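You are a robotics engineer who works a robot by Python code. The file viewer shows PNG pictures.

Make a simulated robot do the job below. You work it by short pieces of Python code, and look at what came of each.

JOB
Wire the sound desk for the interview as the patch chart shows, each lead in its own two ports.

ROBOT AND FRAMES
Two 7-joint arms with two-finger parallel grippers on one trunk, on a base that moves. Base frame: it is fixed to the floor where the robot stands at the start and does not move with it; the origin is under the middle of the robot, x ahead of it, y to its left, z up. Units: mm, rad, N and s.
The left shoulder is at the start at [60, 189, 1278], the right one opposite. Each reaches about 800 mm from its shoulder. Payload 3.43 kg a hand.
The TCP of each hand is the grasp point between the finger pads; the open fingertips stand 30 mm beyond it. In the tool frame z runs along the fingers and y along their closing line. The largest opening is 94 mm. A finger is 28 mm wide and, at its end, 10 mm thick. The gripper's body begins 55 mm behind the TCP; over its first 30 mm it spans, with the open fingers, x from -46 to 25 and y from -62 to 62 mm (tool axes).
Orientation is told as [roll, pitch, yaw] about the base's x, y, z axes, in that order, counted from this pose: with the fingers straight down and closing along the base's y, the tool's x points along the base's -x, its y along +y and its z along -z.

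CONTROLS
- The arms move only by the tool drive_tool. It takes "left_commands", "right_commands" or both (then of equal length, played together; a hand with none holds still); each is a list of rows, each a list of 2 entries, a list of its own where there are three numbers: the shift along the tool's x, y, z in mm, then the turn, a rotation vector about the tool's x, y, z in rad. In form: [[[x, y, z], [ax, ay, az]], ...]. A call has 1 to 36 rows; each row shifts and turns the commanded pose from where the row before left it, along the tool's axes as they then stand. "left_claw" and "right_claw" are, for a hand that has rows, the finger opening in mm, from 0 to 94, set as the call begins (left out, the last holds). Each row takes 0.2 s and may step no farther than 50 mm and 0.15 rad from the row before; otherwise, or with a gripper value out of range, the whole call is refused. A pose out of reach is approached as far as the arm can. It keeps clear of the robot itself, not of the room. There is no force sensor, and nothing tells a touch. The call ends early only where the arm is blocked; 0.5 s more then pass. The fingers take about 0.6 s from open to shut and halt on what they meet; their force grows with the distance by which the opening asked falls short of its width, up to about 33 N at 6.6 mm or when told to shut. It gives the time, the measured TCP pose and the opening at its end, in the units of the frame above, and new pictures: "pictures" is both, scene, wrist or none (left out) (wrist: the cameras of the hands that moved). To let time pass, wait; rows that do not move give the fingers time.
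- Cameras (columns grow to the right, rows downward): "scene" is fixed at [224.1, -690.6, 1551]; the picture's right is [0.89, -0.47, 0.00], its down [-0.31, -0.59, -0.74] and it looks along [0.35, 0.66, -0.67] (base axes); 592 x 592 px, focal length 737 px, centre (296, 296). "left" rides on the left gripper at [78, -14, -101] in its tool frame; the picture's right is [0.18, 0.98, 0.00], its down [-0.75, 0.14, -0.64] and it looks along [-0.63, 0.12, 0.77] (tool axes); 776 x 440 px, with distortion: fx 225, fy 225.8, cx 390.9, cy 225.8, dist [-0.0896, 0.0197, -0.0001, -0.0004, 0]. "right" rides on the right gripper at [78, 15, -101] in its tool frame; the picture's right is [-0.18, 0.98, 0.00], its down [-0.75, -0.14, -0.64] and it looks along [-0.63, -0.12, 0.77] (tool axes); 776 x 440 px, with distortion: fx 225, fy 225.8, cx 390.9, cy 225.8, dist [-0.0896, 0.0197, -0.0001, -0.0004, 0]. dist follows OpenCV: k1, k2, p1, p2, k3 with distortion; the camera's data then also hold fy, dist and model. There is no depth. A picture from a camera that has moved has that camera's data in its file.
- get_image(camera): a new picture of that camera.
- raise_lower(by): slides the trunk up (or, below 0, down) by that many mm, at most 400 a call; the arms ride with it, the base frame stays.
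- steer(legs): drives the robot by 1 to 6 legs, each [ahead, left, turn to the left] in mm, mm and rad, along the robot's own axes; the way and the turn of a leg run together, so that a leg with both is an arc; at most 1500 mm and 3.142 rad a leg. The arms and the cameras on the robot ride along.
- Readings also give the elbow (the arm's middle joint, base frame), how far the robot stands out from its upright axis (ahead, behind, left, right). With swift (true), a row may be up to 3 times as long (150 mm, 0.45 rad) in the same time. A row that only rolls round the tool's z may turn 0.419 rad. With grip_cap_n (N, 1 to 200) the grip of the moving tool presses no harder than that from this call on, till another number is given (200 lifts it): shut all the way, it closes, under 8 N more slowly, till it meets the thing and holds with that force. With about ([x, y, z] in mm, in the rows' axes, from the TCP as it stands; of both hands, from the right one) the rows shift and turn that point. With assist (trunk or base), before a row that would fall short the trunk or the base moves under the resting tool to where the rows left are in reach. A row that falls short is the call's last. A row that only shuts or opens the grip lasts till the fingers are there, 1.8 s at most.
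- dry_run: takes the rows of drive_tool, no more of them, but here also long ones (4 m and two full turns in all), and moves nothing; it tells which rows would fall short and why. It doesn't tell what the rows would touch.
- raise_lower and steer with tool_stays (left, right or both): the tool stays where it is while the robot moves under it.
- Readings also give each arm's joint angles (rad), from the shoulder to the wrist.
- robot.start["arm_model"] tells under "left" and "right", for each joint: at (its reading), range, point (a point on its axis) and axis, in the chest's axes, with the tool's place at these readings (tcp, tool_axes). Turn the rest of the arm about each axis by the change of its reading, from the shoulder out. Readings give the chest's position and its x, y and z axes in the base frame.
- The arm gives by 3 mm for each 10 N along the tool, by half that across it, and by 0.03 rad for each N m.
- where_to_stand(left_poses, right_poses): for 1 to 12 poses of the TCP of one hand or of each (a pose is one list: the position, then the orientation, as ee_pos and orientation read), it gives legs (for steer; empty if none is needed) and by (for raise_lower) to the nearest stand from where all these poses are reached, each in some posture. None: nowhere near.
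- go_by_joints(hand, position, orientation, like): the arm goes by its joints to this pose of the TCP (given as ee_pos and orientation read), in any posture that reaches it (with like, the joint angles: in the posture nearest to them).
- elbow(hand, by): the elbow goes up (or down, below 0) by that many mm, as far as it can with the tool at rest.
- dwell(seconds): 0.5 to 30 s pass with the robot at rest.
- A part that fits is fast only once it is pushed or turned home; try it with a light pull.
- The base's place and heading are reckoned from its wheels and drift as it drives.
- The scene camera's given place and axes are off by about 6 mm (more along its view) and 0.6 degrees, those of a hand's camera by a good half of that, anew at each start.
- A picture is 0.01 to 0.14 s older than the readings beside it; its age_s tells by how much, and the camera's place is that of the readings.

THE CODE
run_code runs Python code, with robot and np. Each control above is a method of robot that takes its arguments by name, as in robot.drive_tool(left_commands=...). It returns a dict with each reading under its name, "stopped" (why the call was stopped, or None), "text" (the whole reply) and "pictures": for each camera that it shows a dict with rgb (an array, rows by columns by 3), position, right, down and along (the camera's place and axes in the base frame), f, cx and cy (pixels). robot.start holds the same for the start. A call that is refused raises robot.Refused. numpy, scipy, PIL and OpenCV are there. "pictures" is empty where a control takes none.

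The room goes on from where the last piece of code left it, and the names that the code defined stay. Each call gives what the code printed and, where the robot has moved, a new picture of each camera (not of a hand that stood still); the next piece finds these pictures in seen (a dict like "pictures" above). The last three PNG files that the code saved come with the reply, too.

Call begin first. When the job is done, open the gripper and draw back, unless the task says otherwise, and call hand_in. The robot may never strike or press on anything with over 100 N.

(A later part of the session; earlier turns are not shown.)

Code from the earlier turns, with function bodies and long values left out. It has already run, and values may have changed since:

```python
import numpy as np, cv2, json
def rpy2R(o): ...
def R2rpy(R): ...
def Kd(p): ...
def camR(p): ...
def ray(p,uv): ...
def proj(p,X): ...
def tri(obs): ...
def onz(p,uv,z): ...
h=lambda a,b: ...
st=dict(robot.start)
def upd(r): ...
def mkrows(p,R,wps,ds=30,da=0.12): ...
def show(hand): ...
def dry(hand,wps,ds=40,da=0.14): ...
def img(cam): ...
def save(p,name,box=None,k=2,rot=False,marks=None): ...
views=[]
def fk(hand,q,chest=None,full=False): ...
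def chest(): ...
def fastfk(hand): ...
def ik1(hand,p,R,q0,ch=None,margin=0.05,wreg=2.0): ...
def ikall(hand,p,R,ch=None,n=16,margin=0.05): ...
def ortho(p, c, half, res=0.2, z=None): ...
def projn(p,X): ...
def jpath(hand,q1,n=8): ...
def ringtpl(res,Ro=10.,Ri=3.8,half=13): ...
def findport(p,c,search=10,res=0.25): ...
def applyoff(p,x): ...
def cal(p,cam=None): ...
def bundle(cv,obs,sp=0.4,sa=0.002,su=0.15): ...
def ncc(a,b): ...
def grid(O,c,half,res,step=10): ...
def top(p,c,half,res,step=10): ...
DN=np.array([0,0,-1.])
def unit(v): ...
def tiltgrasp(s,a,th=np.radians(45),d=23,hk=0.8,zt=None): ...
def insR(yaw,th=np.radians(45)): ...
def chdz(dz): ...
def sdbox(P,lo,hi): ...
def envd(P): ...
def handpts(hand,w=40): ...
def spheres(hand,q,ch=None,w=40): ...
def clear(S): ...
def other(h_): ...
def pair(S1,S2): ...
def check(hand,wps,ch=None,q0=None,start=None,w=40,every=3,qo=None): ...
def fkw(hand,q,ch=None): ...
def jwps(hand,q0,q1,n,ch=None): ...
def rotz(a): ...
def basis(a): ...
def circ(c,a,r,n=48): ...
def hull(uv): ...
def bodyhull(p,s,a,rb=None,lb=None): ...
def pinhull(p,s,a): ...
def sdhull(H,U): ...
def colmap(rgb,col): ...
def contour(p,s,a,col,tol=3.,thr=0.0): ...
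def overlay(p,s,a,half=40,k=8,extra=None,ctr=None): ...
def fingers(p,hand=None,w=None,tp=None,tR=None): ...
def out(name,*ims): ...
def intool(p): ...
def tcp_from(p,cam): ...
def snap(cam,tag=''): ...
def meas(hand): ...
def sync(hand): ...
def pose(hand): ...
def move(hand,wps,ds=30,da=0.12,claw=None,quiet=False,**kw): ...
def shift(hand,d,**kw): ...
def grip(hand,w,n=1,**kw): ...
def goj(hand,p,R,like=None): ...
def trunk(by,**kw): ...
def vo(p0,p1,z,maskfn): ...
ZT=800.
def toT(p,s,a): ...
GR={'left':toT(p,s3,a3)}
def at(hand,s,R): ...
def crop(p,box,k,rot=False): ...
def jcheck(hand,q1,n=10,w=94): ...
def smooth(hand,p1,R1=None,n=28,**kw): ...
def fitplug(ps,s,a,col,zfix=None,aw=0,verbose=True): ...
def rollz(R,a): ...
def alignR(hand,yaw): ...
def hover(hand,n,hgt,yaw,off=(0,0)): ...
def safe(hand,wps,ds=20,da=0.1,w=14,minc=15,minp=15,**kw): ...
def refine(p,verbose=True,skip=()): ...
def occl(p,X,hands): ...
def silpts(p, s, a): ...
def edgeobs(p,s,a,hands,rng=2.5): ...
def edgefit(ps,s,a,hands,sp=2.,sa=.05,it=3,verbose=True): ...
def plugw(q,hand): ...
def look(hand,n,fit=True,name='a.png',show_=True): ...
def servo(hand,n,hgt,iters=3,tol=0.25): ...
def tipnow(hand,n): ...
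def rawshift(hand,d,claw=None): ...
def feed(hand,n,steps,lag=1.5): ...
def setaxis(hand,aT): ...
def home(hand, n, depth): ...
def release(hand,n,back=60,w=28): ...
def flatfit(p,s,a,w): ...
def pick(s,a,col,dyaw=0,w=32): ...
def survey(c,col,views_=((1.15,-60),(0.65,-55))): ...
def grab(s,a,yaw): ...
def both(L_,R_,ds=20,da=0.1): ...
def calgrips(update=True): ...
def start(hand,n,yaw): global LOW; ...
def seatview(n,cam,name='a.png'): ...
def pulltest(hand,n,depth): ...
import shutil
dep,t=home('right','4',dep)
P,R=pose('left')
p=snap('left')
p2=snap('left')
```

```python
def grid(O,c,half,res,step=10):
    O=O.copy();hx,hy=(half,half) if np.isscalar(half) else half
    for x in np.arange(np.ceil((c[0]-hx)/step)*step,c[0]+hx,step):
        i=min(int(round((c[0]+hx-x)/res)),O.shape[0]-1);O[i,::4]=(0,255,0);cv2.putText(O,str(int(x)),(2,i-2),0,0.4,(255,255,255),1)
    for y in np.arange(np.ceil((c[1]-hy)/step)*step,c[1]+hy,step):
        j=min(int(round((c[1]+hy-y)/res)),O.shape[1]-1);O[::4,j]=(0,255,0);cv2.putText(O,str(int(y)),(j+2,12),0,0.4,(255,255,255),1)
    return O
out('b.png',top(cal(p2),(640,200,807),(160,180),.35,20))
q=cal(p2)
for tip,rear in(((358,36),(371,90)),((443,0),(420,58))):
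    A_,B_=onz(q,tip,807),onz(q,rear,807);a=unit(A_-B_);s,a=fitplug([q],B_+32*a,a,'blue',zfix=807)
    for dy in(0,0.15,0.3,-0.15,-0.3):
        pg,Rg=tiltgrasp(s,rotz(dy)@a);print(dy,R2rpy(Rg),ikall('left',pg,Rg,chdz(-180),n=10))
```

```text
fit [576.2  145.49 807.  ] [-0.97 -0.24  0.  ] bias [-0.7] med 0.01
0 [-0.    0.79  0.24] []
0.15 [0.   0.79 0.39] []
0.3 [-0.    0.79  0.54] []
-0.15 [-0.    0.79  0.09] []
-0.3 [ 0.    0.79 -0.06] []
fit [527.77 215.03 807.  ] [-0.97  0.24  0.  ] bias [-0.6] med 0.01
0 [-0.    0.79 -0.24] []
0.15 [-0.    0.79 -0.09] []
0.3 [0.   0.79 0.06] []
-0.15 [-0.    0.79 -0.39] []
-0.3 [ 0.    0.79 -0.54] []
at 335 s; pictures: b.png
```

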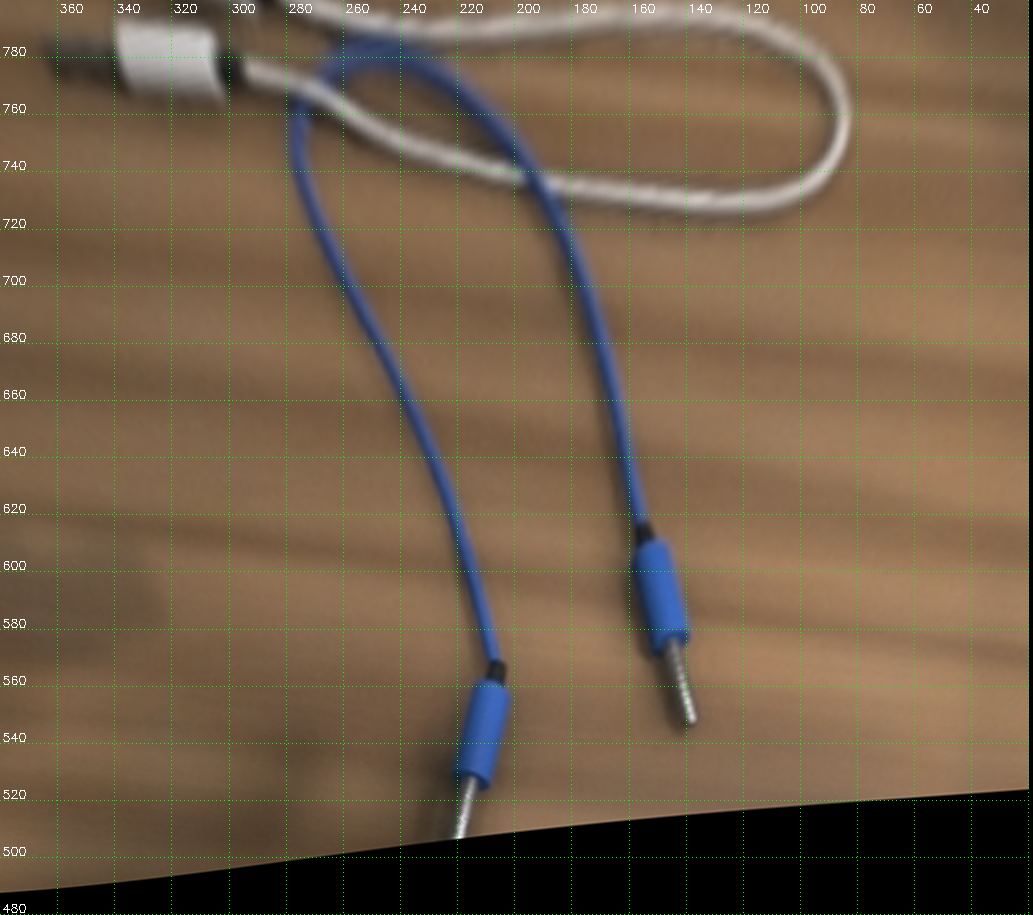

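```python
sb,ab=np.array([576.2,145.5,807.]),unit([-.97,-.24,0])
def vgrasp(s,a,hk=1.5,back=16):
    a=unit([a[0],a[1],0]);R=np.stack([a,np.cross(DN,a),DN],1);return np.array([s[0],s[1],ZT+hk+30])-back*a,R
pv,Rv=vgrasp(sb,ab)
ok=safe('left',[([590,150,1000],rpy2R([0,-0.5,-0.05])),([590,150,980],rpy2R([0,0,-0.05]))],w=32,claw=34)
ok=ok and safe('left',[(pv+[0,0,30],Rv)],w=34)
p=snap('left');s,a=fitplug([cal(p)],sb,ab,'blue',zfix=807);out('a.png',overlay(cal(p),s,a,60,6,fingers(p)))
```

```text
left clear ('chart', 144, 24) other 245 | every row is in reach
left at [590.4 150.8 980.8] err [0.4 0.8 0.8] [-2.  8. -5.] w 33.7 q [0.047, 0.648, 0.789, 1.312, 0.005, 0.4, -0.01]
left clear ('table', 31, 3) other 258 | every row is in reach
left at [592.5 149.2 861.2] err [ 0.8 -0.2 -0.3] [-0.  8. -5.] w 33.7 q [0.044, 1.054, 0.754, 1.04, 0.007, 0.302, 0.284]
fit [575.57 144.2  807.  ] [-0.97 -0.26  0.  ] bias [-0.54] med 0.07
at 339 s; pictures: scene, left, a.png
```

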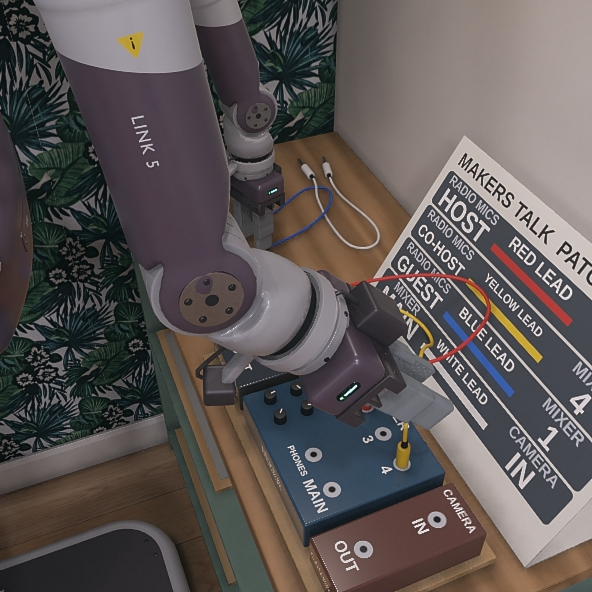

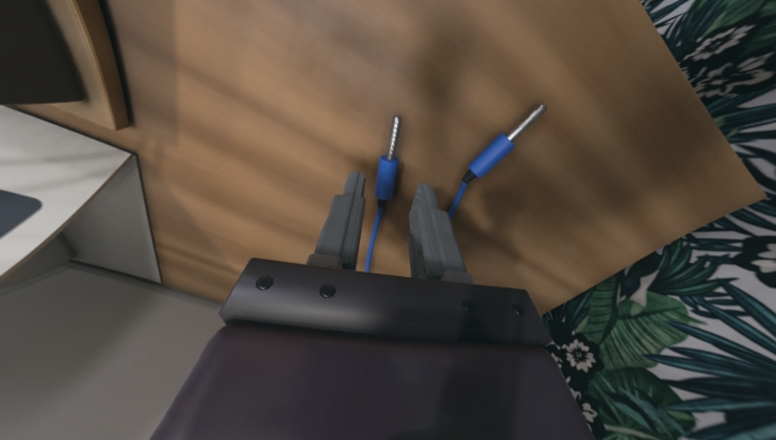

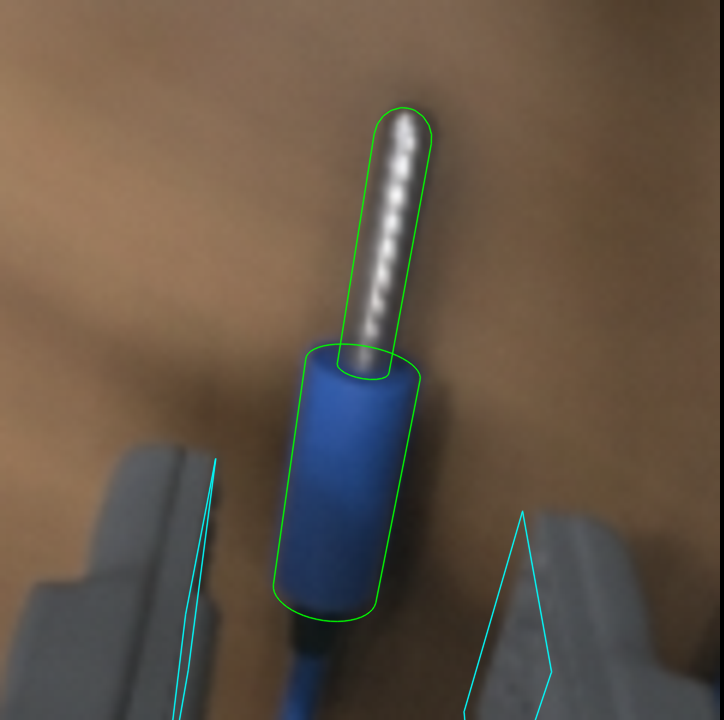

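```python
pv,Rv=vgrasp(s,a)
move('left',(pv,Rv),ds=10);grip('left',0)
shift('left',[0,0,8],ds=8)
an=-np.array([np.cos(1.15),np.sin(1.15),0]);pn,Rn=vgrasp((624,92),an)
am=-np.array([np.cos(.7),np.sin(.7),0]);pm,Rm=vgrasp((594,114),am)
ok=safe('left',[(pm+[0,0,8],Rm),(pn+[0,0,8],Rn)],ds=10,da=0.08,minc=3)
if ok:
    move('left',(pn,Rn),ds=5);grip('left',30);shift('left',[0,0,50],ds=15)
p=snap('left');s,a=fitplug([cal(p)],[624,92,807],an,'blue',zfix=807);out('a.png',overlay(cal(p),s,a,60,6,fingers(p)))
```

```text
left at [591.2 149.6 831.2] err [ 0.2  1.3 -0.3] [ -4.   7. -10.] w 33.7 q [0.044, 1.169, 0.728, 0.96, 0.012, 0.29, 0.291]
left width 12.3 None
left at [590.7 149.  839.5] err [-0.3  0.7 -0. ] [-3.  7.  0.] w 12.3 q [0.044, 1.136, 0.737, 0.984, 0.012, 0.29, 0.3]
left clear ('table', 10, 3) other 275 | every row is in reach
left at [630.7 106.7 839.6] err [0.2 0.  0.1] [-2.  2. -5.] w 12.3 q [-0.049, 1.267, 0.595, 0.852, 0.003, 0.428, 1.286]
left at [631.1 108.  830.8] err [ 0.5  1.4 -0.7] [-2.  1. -7.] w 12.3 q [-0.049, 1.3, 0.585, 0.829, 0.005, 0.428, 1.283]
left width 30.5 None
left at [630.4 107.7 881.8] err [-0.2  1.1  0.3] [-2.  1. -7.] w 30.5 q [-0.049, 1.105, 0.639, 0.967, 0.003, 0.431, 1.285]
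fit [606.93  89.71 807.  ] [-0.76 -0.65  0.  ] bias [-0.75] med 0.02
at 347 s; pictures: scene, left, a.png
```

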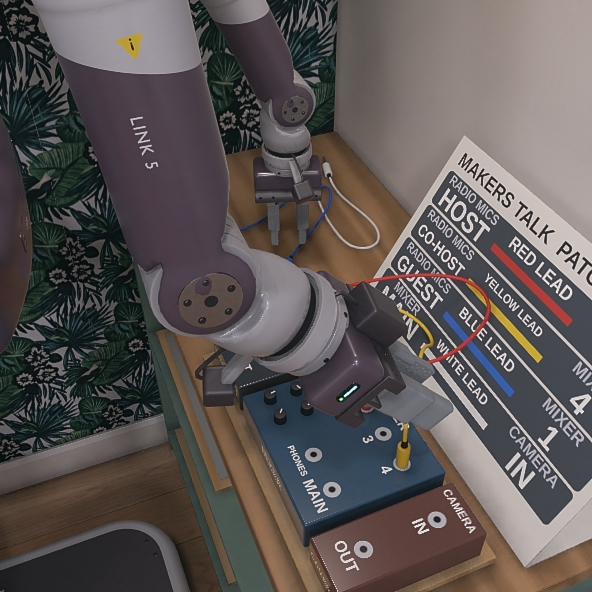

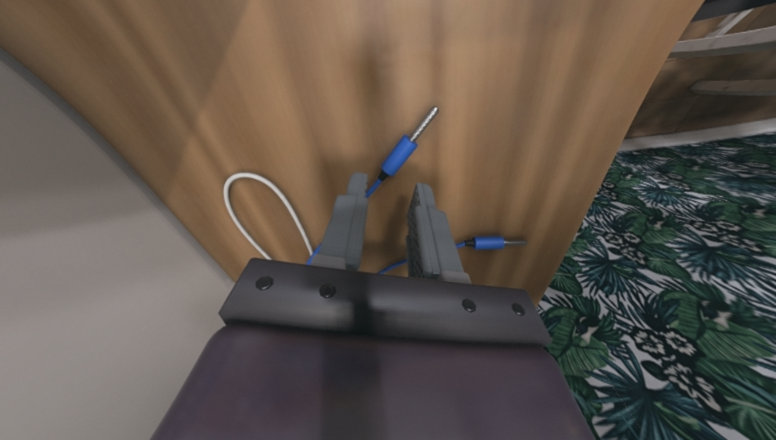

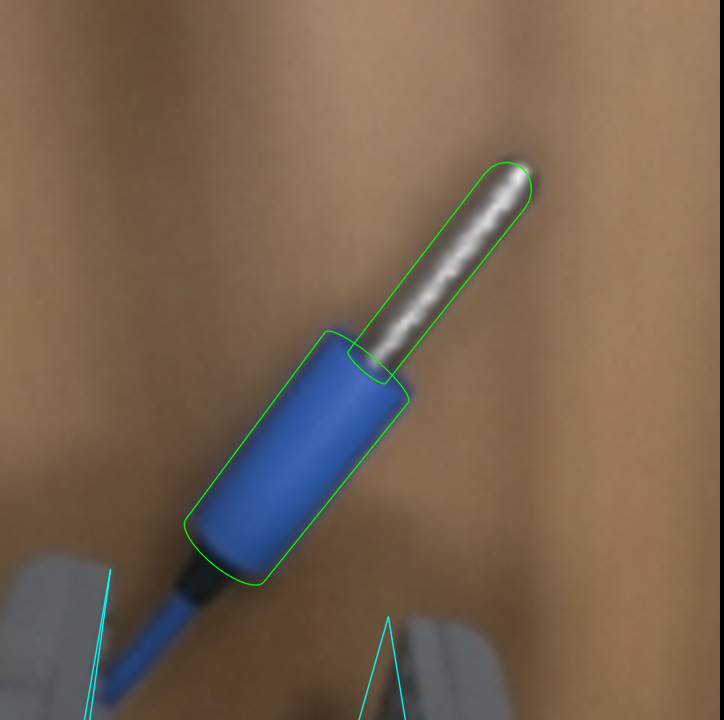

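```python
sb,ab=s,a
pg,Rg=tiltgrasp(sb,ab);print(ikall('left',pg,Rg,chdz(-190),n=10))
ok=safe('left',[([600,150,980],rpy2R([0,0,0.5])),([600,200,1020],rpy2R([0,0,0.08]))],w=32,ds=30,da=0.13,claw=32)
qa=np.array([0.25,0.55,0.3,1.9,0,-0.5,0]);qb=np.array([0.25,0.55,0.3,1.7,-1.4,-0.9,-1.3]);qc=np.array([0.12,0.85,0.35,1.15,-2.55,-1.45,-2.55])
def swingR():
    wps=jwps('left',np.array(st['left_joint angles']),qa,3)+jwps('left',qa,qb,4)+jwps('left',qb,qc,4)
    return safe('left',wps[:3],w=32,ds=30,da=.13) and safe('left',wps[3:7],w=32,ds=30,da=.13) and safe('left',wps[7:],w=32,ds=30,da=.13)
ok=ok and swingR()
if ok:
    safe('right',([470,-400,1190],pose('right')[1]),w=30,ds=30)
    trunk(-190)
    ok=safe('left',(pg+[0,0,45],Rg),w=32)
p=snap('left');s,a=fitplug([cal(p)],sb,ab,'blue',zfix=807);out('a.png',overlay(cal(p),s,a,60,6,fingers(p)))
```

```text
[array([ 0.16,  1.39,  0.12,  0.75, -2.7 , -1.56, -2.66])]
left clear ('table', 66, 6) other 257 | every row is in reach
left at [ 600.6  200.3 1019.3] err [ 0.6  0.3 -0.7] [-2.  7. -1.] w 31.6 q [0.169, 0.581, 0.723, 1.36, 0.003, 0.483, 0.003]
left clear ('back', 128, 0) other 248 | every row is in reach
left at [ 711.3  250.6 1156.5] err [ 0.5  0.6 -1. ] [-1.  3. -4.] w 31.6 q [0.251, 0.227, 0.883, 1.503, -0.014, -0.361, 0.012]
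left clear ('back', 79, 3) other 248 | every row is in reach
left at [ 713.2   89.2 1225.8] err [-0.7 -1.  -1.5] [ 4.  4. -1.] w 31.6 q [0.248, 0.271, 0.846, 1.309, -1.503, -0.88, -1.14]
left clear ('back', 109, 33) other 252 | every row is in reach
left at [ 595.5   66.6 1135.1] err [ 0.4  0.4 -0.8] [-3.  1. -4.] w 31.6 q [0.12, 0.696, 0.747, 0.81, -2.555, -1.534, -2.499]
right clear ('box', 249, 6) other 258 | every row is in reach
right at [ 469.3 -398.6 1190.6] err [-0.7  1.4  0.6] [-6.  0. -0.] w 28.4 q [0.665, -0.126, 0.77, 2.143, -0.794, -0.503, 0.349]
chest [121.8, -11.4, 1125.3] None
left clear ('table', 47, 0) other 263 | every row is in reach
left at [632.6 111.7 876.9] err [-0.4 -0.3 -0. ] [2. 2. 1.] w 31.6 q [0.159, 1.141, 0.548, 0.443, -2.702, -1.672, -2.606]
fit [606.18  88.76 807.01] [-0.76 -0.65 -0.  ] bias [-0.74] med 0.03
at 368 s; pictures: scene, right, left, a.png
```

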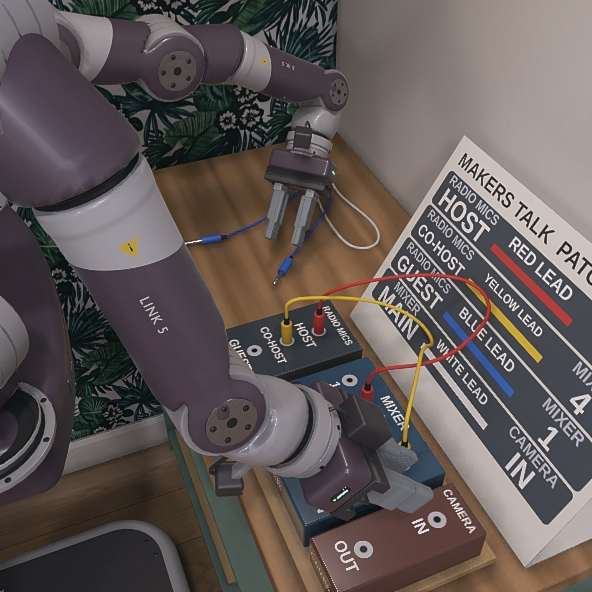

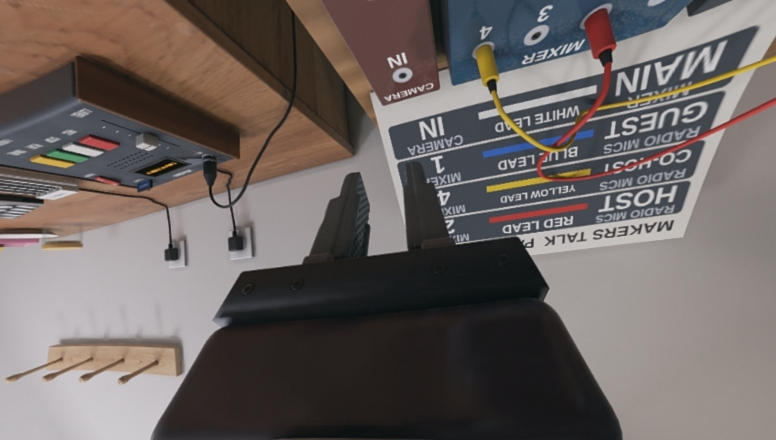

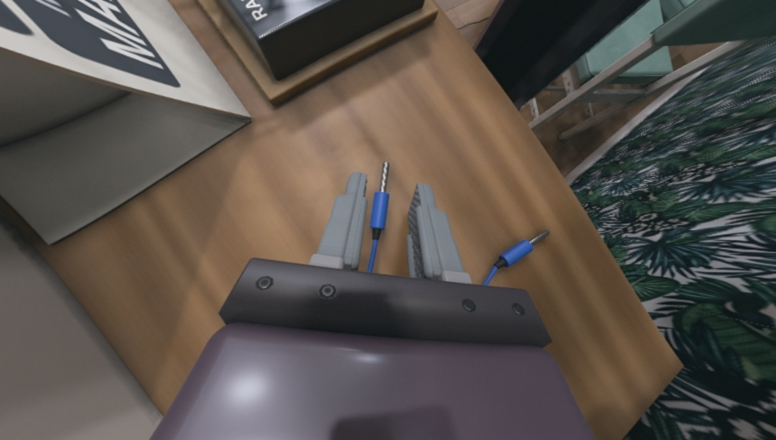

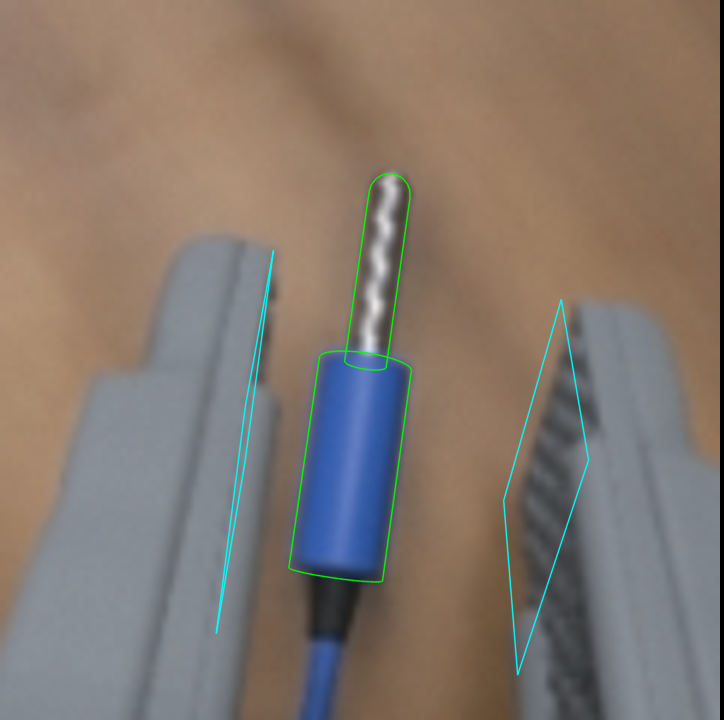

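```python
s,a=pick(s,a,'blue')
def closeup(s,a):
    grip('left',0);p=snap('left');s,a=flatfit(p,s,a,13);g=toT(p,s,a);GR['left']=(g[0]+[-.9,-.4,1.0],g[1]);print(GR['left'])
    shift('left',[0,0,50],ds=12);p=snap('left');out('b.png',overlay(cal(p),*plugw(p,'left'),60,6))
sT,aT=toT(views[-1],s,a)
if 21.5<(sT-[-14,0,30])@aT<25.5 and abs(sT[1])<3:
    closeup(s,a)
    ok=safe('left',[([680,140,950],rpy2R([0,0.785,1.3])),([720,180,990],rpy2R([0,0.785,1.8])),([750,205,1010],rpy2R([0,0.785,2.15]))],da=0.08)
    save(snap('scene'),'c.png',(150,60,450,340),4)
```

```text
left at [631.8 109.5 844.7] err [-0.5 -1.5 -1.1] [2. 2. 0.] w 31.6 q [0.157, 1.246, 0.508, 0.405, -2.702, -1.646, -2.615]
fit [606.03  87.35 807.  ] [-0.76 -0.65 -0.  ] bias [-0.87] med 0.03
flatfit [605.88  87.77 807.  ] [-0.77 -0.63  0.  ] -0.62
left at [633.6 111.1 838.8] err [-0.6  0.1 -0.2] [3. 2. 1.] w 31.6 q [0.154, 1.306, 0.461, 0.377, -2.712, -1.67, -2.62]
left at [633.7 111.1 832.4] err [-0.5  0.1 -0.5] [3. 2. 0.] w 31.6 q [0.154, 1.33, 0.449, 0.368, -2.712, -1.667, -2.621]
flatfit [606.71  88.65 807.  ] [-0.77 -0.63  0.  ] -0.57
in tool [ 6.7   0.32 42.81] [ 0.71 -0.    0.71] K behind shoulder 23.706897739024058 K z 801.336523317039
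left width 12.3 None
flatfit [607.19  89.41 807.  ] [-0.77 -0.63  0.  ] -0.08
(array([ 5.35,  0.02, 43.26]), array([ 0.71, -0.  ,  0.71]))
left at [634.1 109.5 882.7] err [-0.1 -1.5 -0.2] [ 3.  2. -1.] w 12.3 q [0.152, 1.148, 0.52, 0.45, -2.71, -1.691, -2.608]
left clear ('left', 60, 36) other 271 | every row is in reach
left at [ 749.6  204.7 1009.7] err [-0.4 -0.3 -0.3] [-1.  1. -4.] w 12.3 q [0.412, 0.567, 0.75, 0.796, -2.215, -1.025, -1.817]
at 376 s; pictures: scene, left, a.png, b.png, c.png
```

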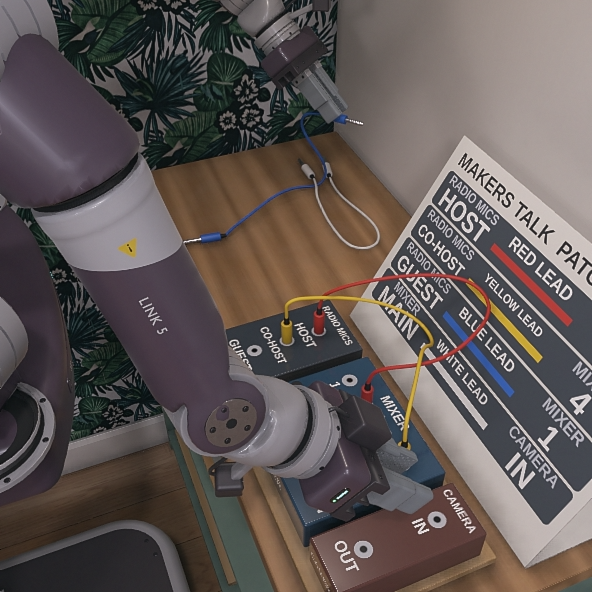

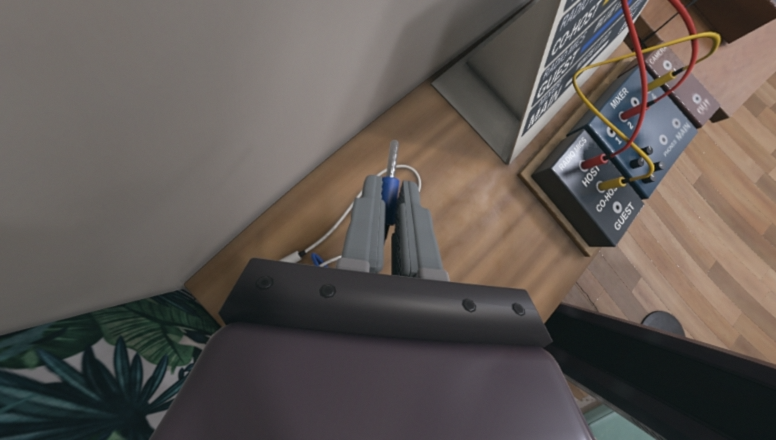

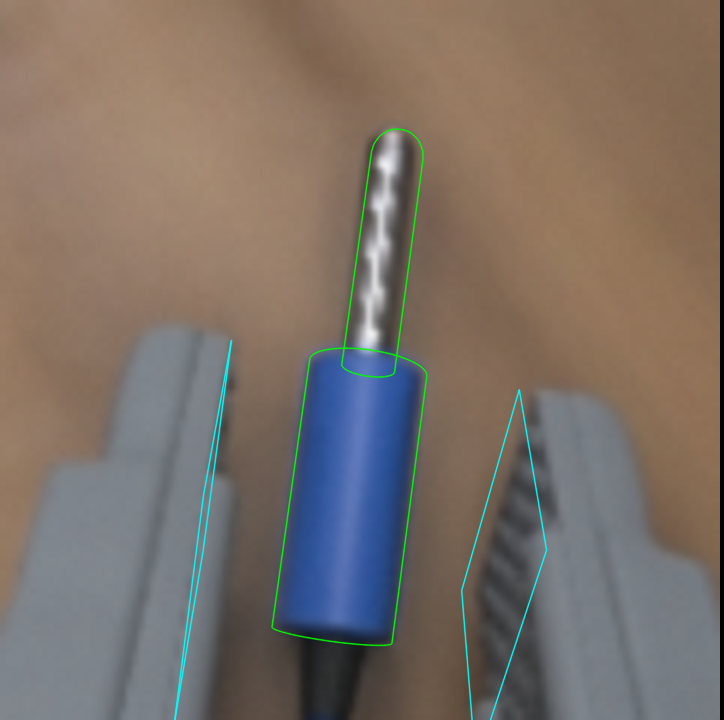

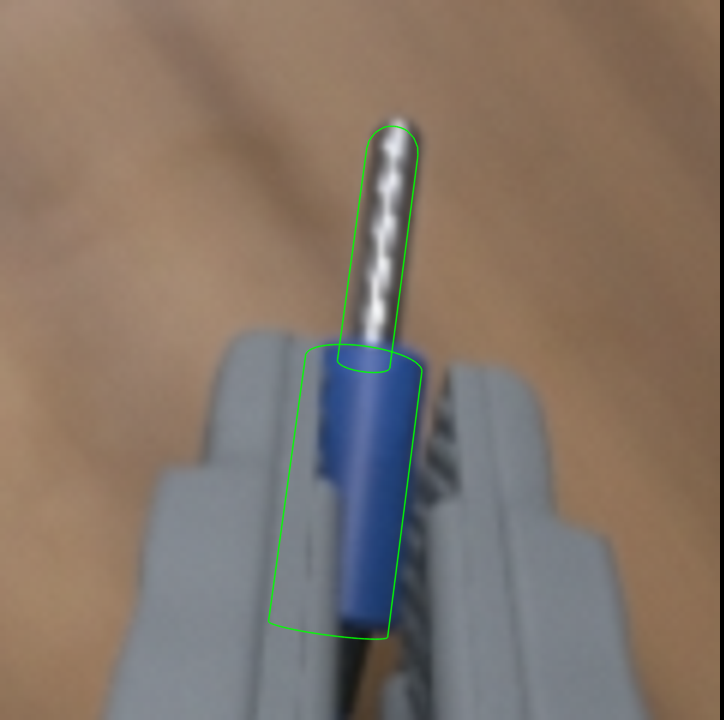

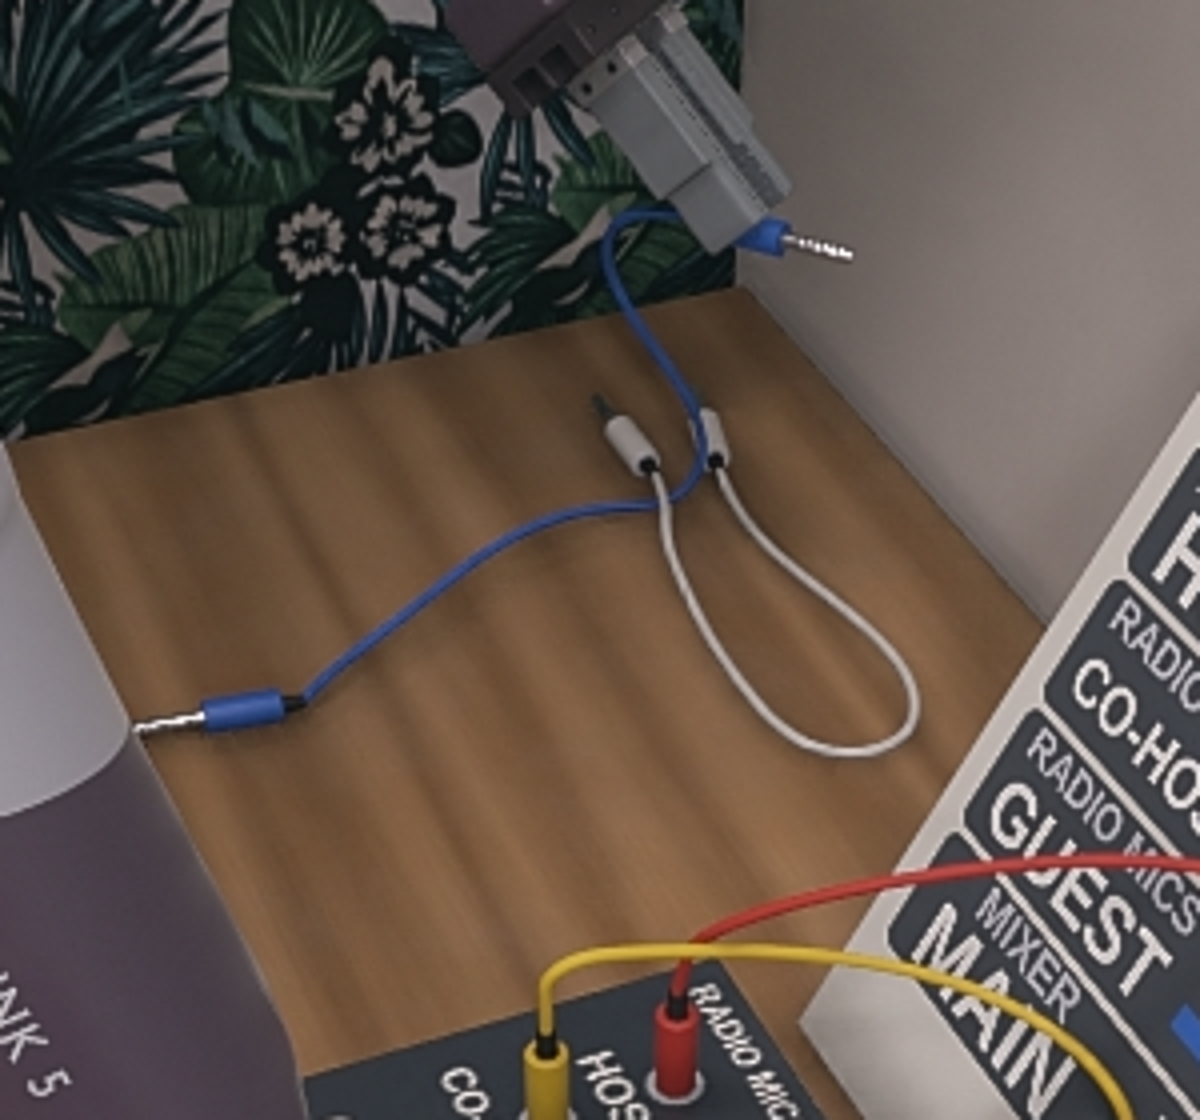

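```python
ims=[]
for by in(90,95):
    trunk(by);ims.append(crop(snap('scene'),(170,0,420,300),2.8))
safe('right',[([450,-250,1100],insR(0.3)),([470,-70,1040],insR(0.8)),([520,30,960],insR(0.85))],w=70,ds=30,claw=70)
out('a.png',*ims)
```

```text
chest [122.9, -11.2, 1211.6] None
chest [121.5, -12.0, 1303.9] None
right clear ('box', 91, 6) other 175 | every row is in reach
right at [520.4  28.9 962.2] err [ 0.4 -1.1  2.2] [ 6. -1. -3.] w 70.2 q [-0.534, 0.674, 1.04, 1.419, -0.415, -0.785, 0.009]
at 385 s; pictures: scene, right, left, a.png
```

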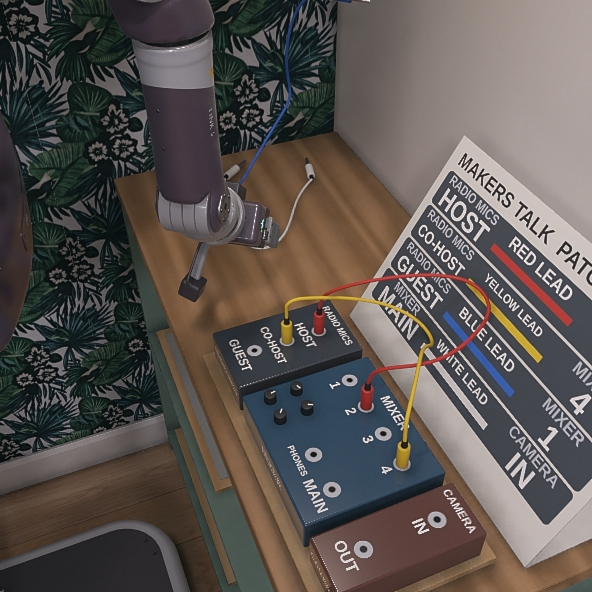

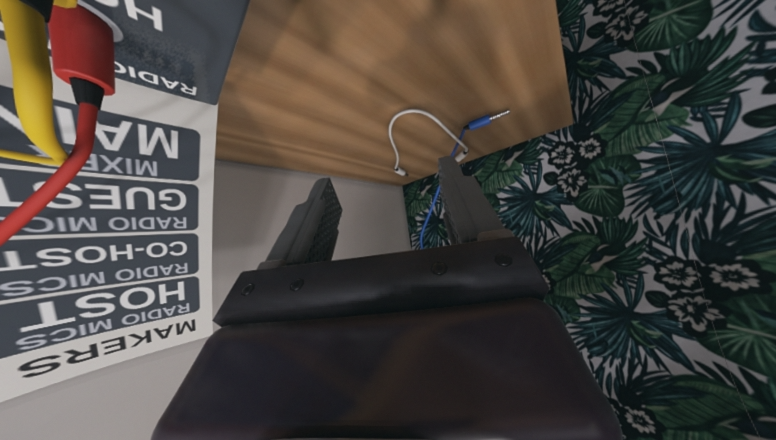

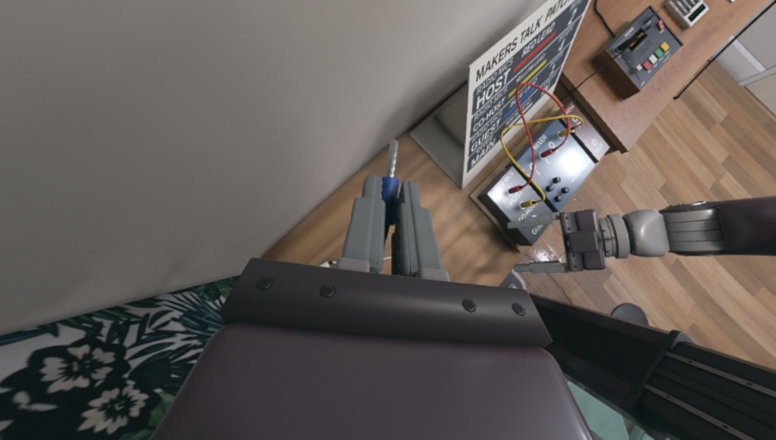

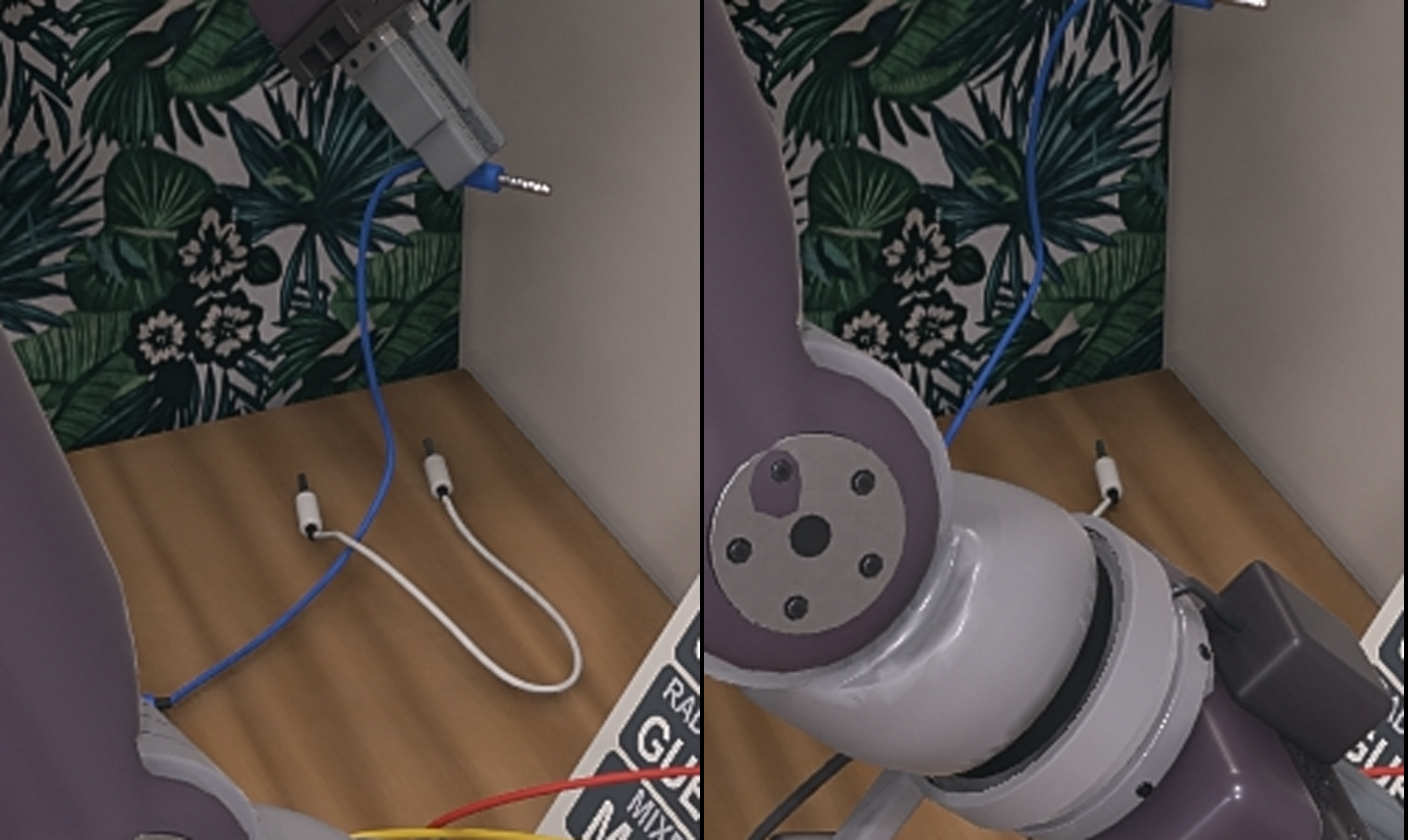

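```python
ims=[]
for d in([0,0,50],[0,0,35],[0,0,25],[0,0,25]):
    P,R=pose('left');safe('left',(P+d,R),ds=9);ims.append(crop(snap('right'),(350,70,530,220),4,True))
out('a.png',*ims[:2]);out('b.png',*ims[2:])
```

```text
left clear ('left', 61, 36) other 178 | every row is in reach
left at [ 750.3  205.6 1244.6] err [0.7 1.  1. ] [-1.  1. -0.] w 12.3 q [0.412, 0.497, 0.703, 0.798, -2.264, -1.094, -1.717]
left clear ('left', 61, 36) other 179 | every row is in reach
left at [ 749.9  203.6 1280.5] err [ 0.3 -1.   1.9] [-1.  1. -1.] w 12.3 q [0.408, 0.471, 0.653, 0.796, -2.292, -1.145, -1.649]
left clear ('left', 61, 36) other 180 | every row is in reach
left at [ 750.2  204.7 1304.7] err [0.6 0.1 1.2] [-0.  0. -1.] w 12.3 q [0.41, 0.463, 0.613, 0.785, -2.313, -1.187, -1.6]
left clear ('left', 61, 36) other 180 | every row is in reach
left at [ 751.2  204.3 1330.1] err [ 1.6 -0.3  1.5] [-2.  1. -1.] w 12.3 q [0.41, 0.466, 0.564, 0.764, -2.33, -1.232, -1.548]
at 392 s; pictures: scene, left, a.png, b.png
```

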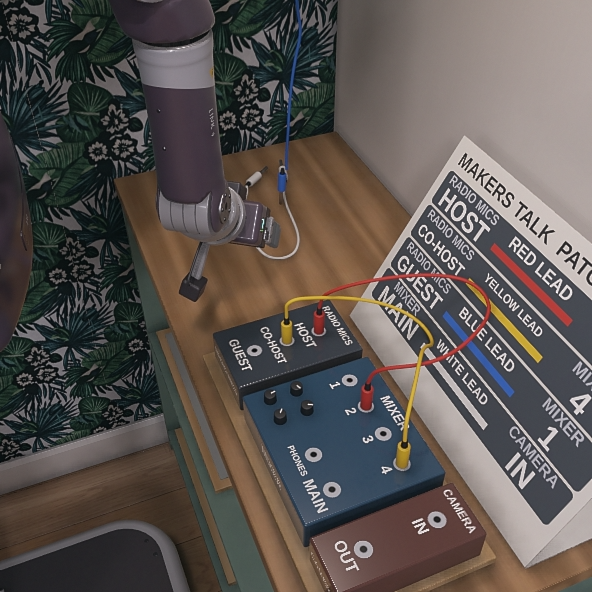

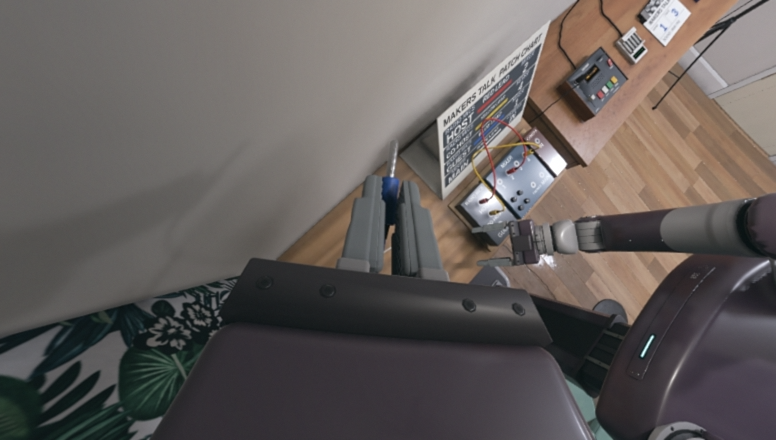

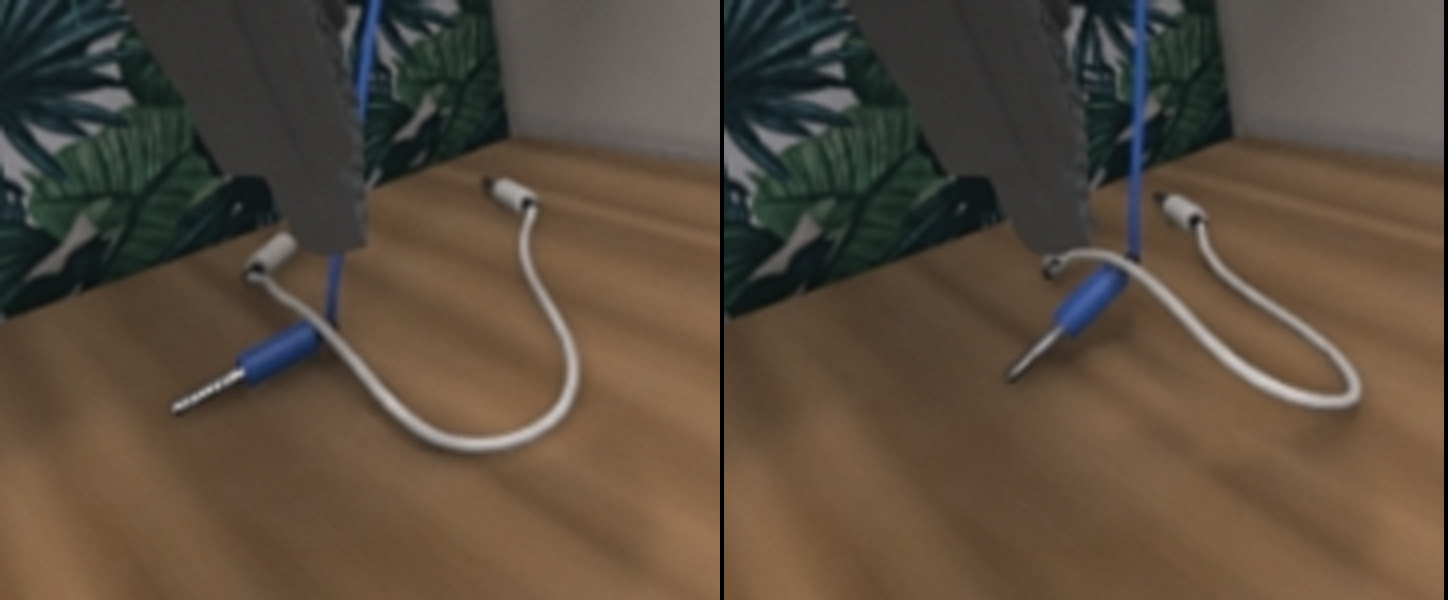

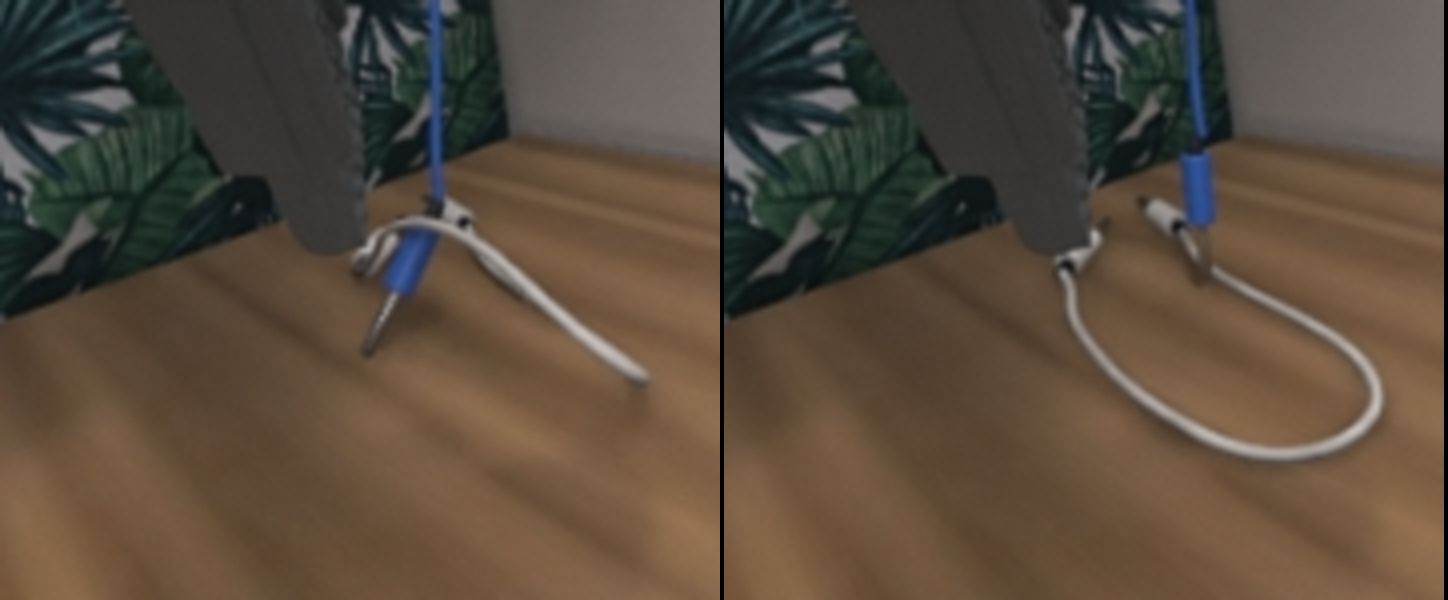

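```python
P,R=pose('left');tgt=np.array([650,95,1410.])
check('left',(tgt,R),every=0,w=14);r=dry('left',(tgt,R))
if 'every row' in r['text']:
    smooth('left',P+[0,0,40],n=7);smooth('left',tgt)
upd(robot.dwell(seconds=22))
ims=[]
for i in range(3):
    upd(robot.dwell(seconds=0.5));pr=snap('right');ims.append(crop(pr,(300,110,470,270),3,True))
out('a.png',*ims)
```

```text
worst ('left', 78, 36) ikerr 0.0 other arm 182
5 every row is in reach
left at [ 750.5  203.9 1370.5] err [ 0.9 -0.7  1.9] [-1.  0. -1.] w 12.3 q [0.41, 0.48, 0.48, 0.721, -2.356, -1.309, -1.463]
left at [ 651.6   94.4 1411.6] err [ 1.6 -0.6  1.6] [ 2.  8. -0.] w 12.3 q [0.209, -0.086, 0.684, 1.157, -2.365, -1.119, -1.363]
at 427 s; pictures: scene, left, a.png
```

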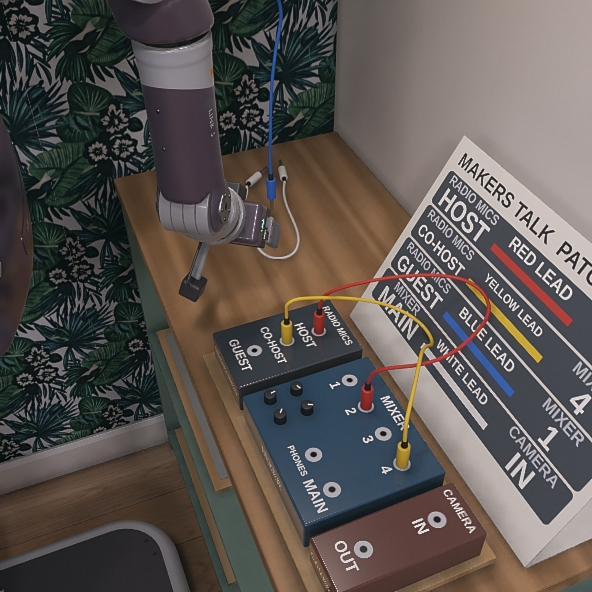

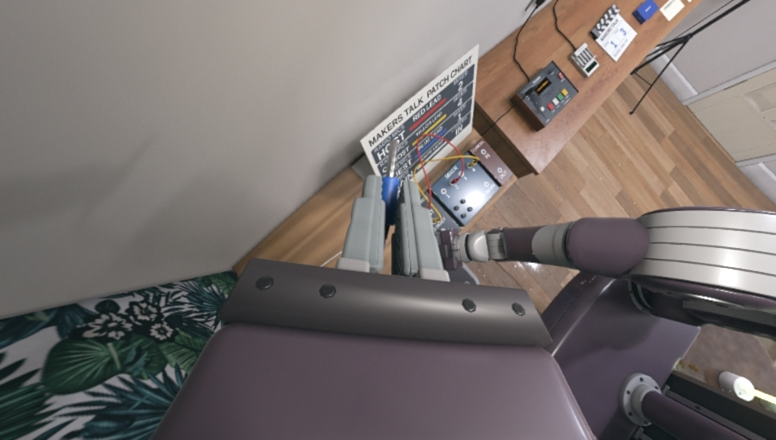

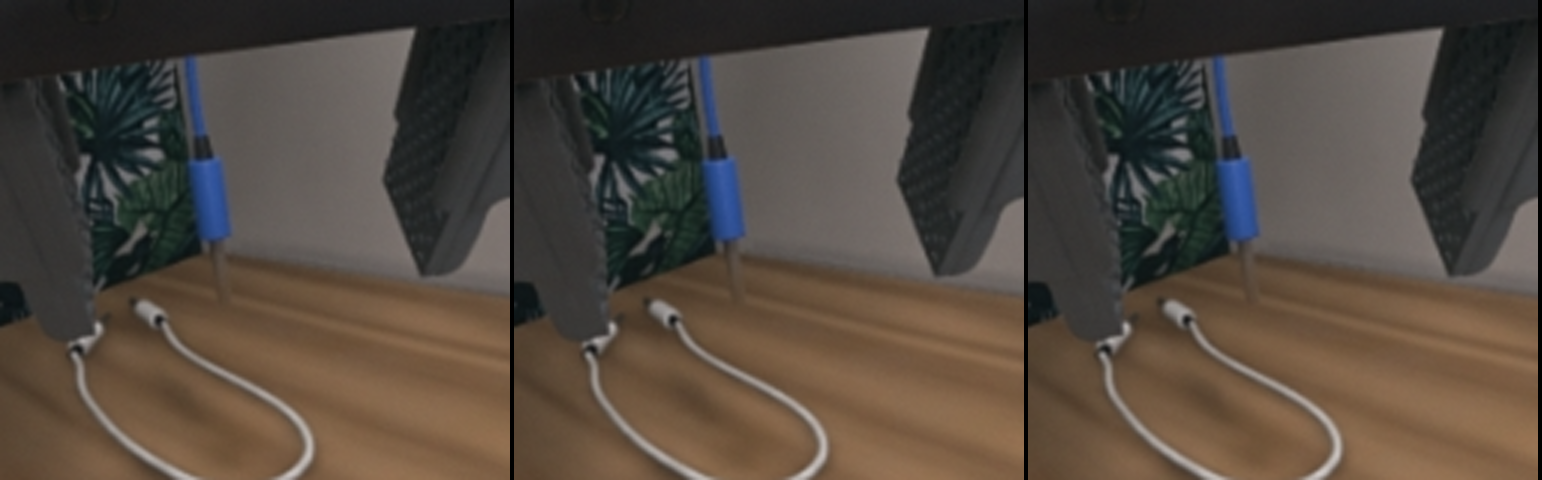

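```python
sc=snap('scene');c,e=tri([(cal(pr),(470-211/3,270-199/3)),(cal(sc),(271.5,188))]);print(c,e)
s,a=survey(c,'blue');shutil.copy('a.png','b.png')
if np.linalg.norm(s-c-[0,0,-16])<8 and a[2]<-0.995: grab(s,a,0.65)
```

```text
[618.46 137.5  930.24] [1.1, 1.1]
right clear ('box', 81, 33) other 202 | every row is in reach
right at [587.7  63.7 950.7] err [ 1.  -1.5  1.9] [ 1. -1. -0.] w 70.2 q [-0.45, 0.953, 0.707, 1.213, -1.045, -0.623, 0.326]
right clear ('box', 81, 33) other 164 | every row is in reach
right at [560.5  91.4 950.9] err [ 0.7 -0.9  2.1] [ 2. -0. -1.] w 70.2 q [-0.728, 0.794, 0.944, 1.211, -0.023, -0.595, 0.007]
fit [617.19 137.12 914.83] [-0.1  -0.08 -0.99] bias [ 0.68  1.35 -0.62] med 1.04
edgefit moved [ 1.45  1.22 -0.6 ] tip moved [ 4.13  3.04 -0.84] axis [-0.01 -0.02 -1.  ] n [69, 75, 80] bias [-0.23  0.01 -0.27]
[618.63 138.34 914.23] [-0.01 -0.02 -1.  ]
right at [585.2 111.4 949.6] err [1.3 0.1 0.9] [-1.  2. -1.] w 44.0 q [-0.733, 0.871, 0.867, 1.119, -0.021, -0.503, 0.01]
right at [604.8 125.  950.1] err [ 1.  -1.5  1.4] [-1.  2. -1.] w 44.0 q [-0.731, 0.941, 0.801, 1.042, -0.026, -0.428, 0.014]
edgefit moved [0.61 0.18 0.66] tip moved [0.62 0.25 0.66] axis [-0.01 -0.01 -1.  ] n [82] bias [-0.29]
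in tool (array([12.42,  1.39, 39.58]), array([ 0.72, -0.  ,  0.7 ]))
right width 24.1 None
right width 17.2 None
right width 12.8 None
at 435 s; pictures: scene, right, b.png, a.png
```

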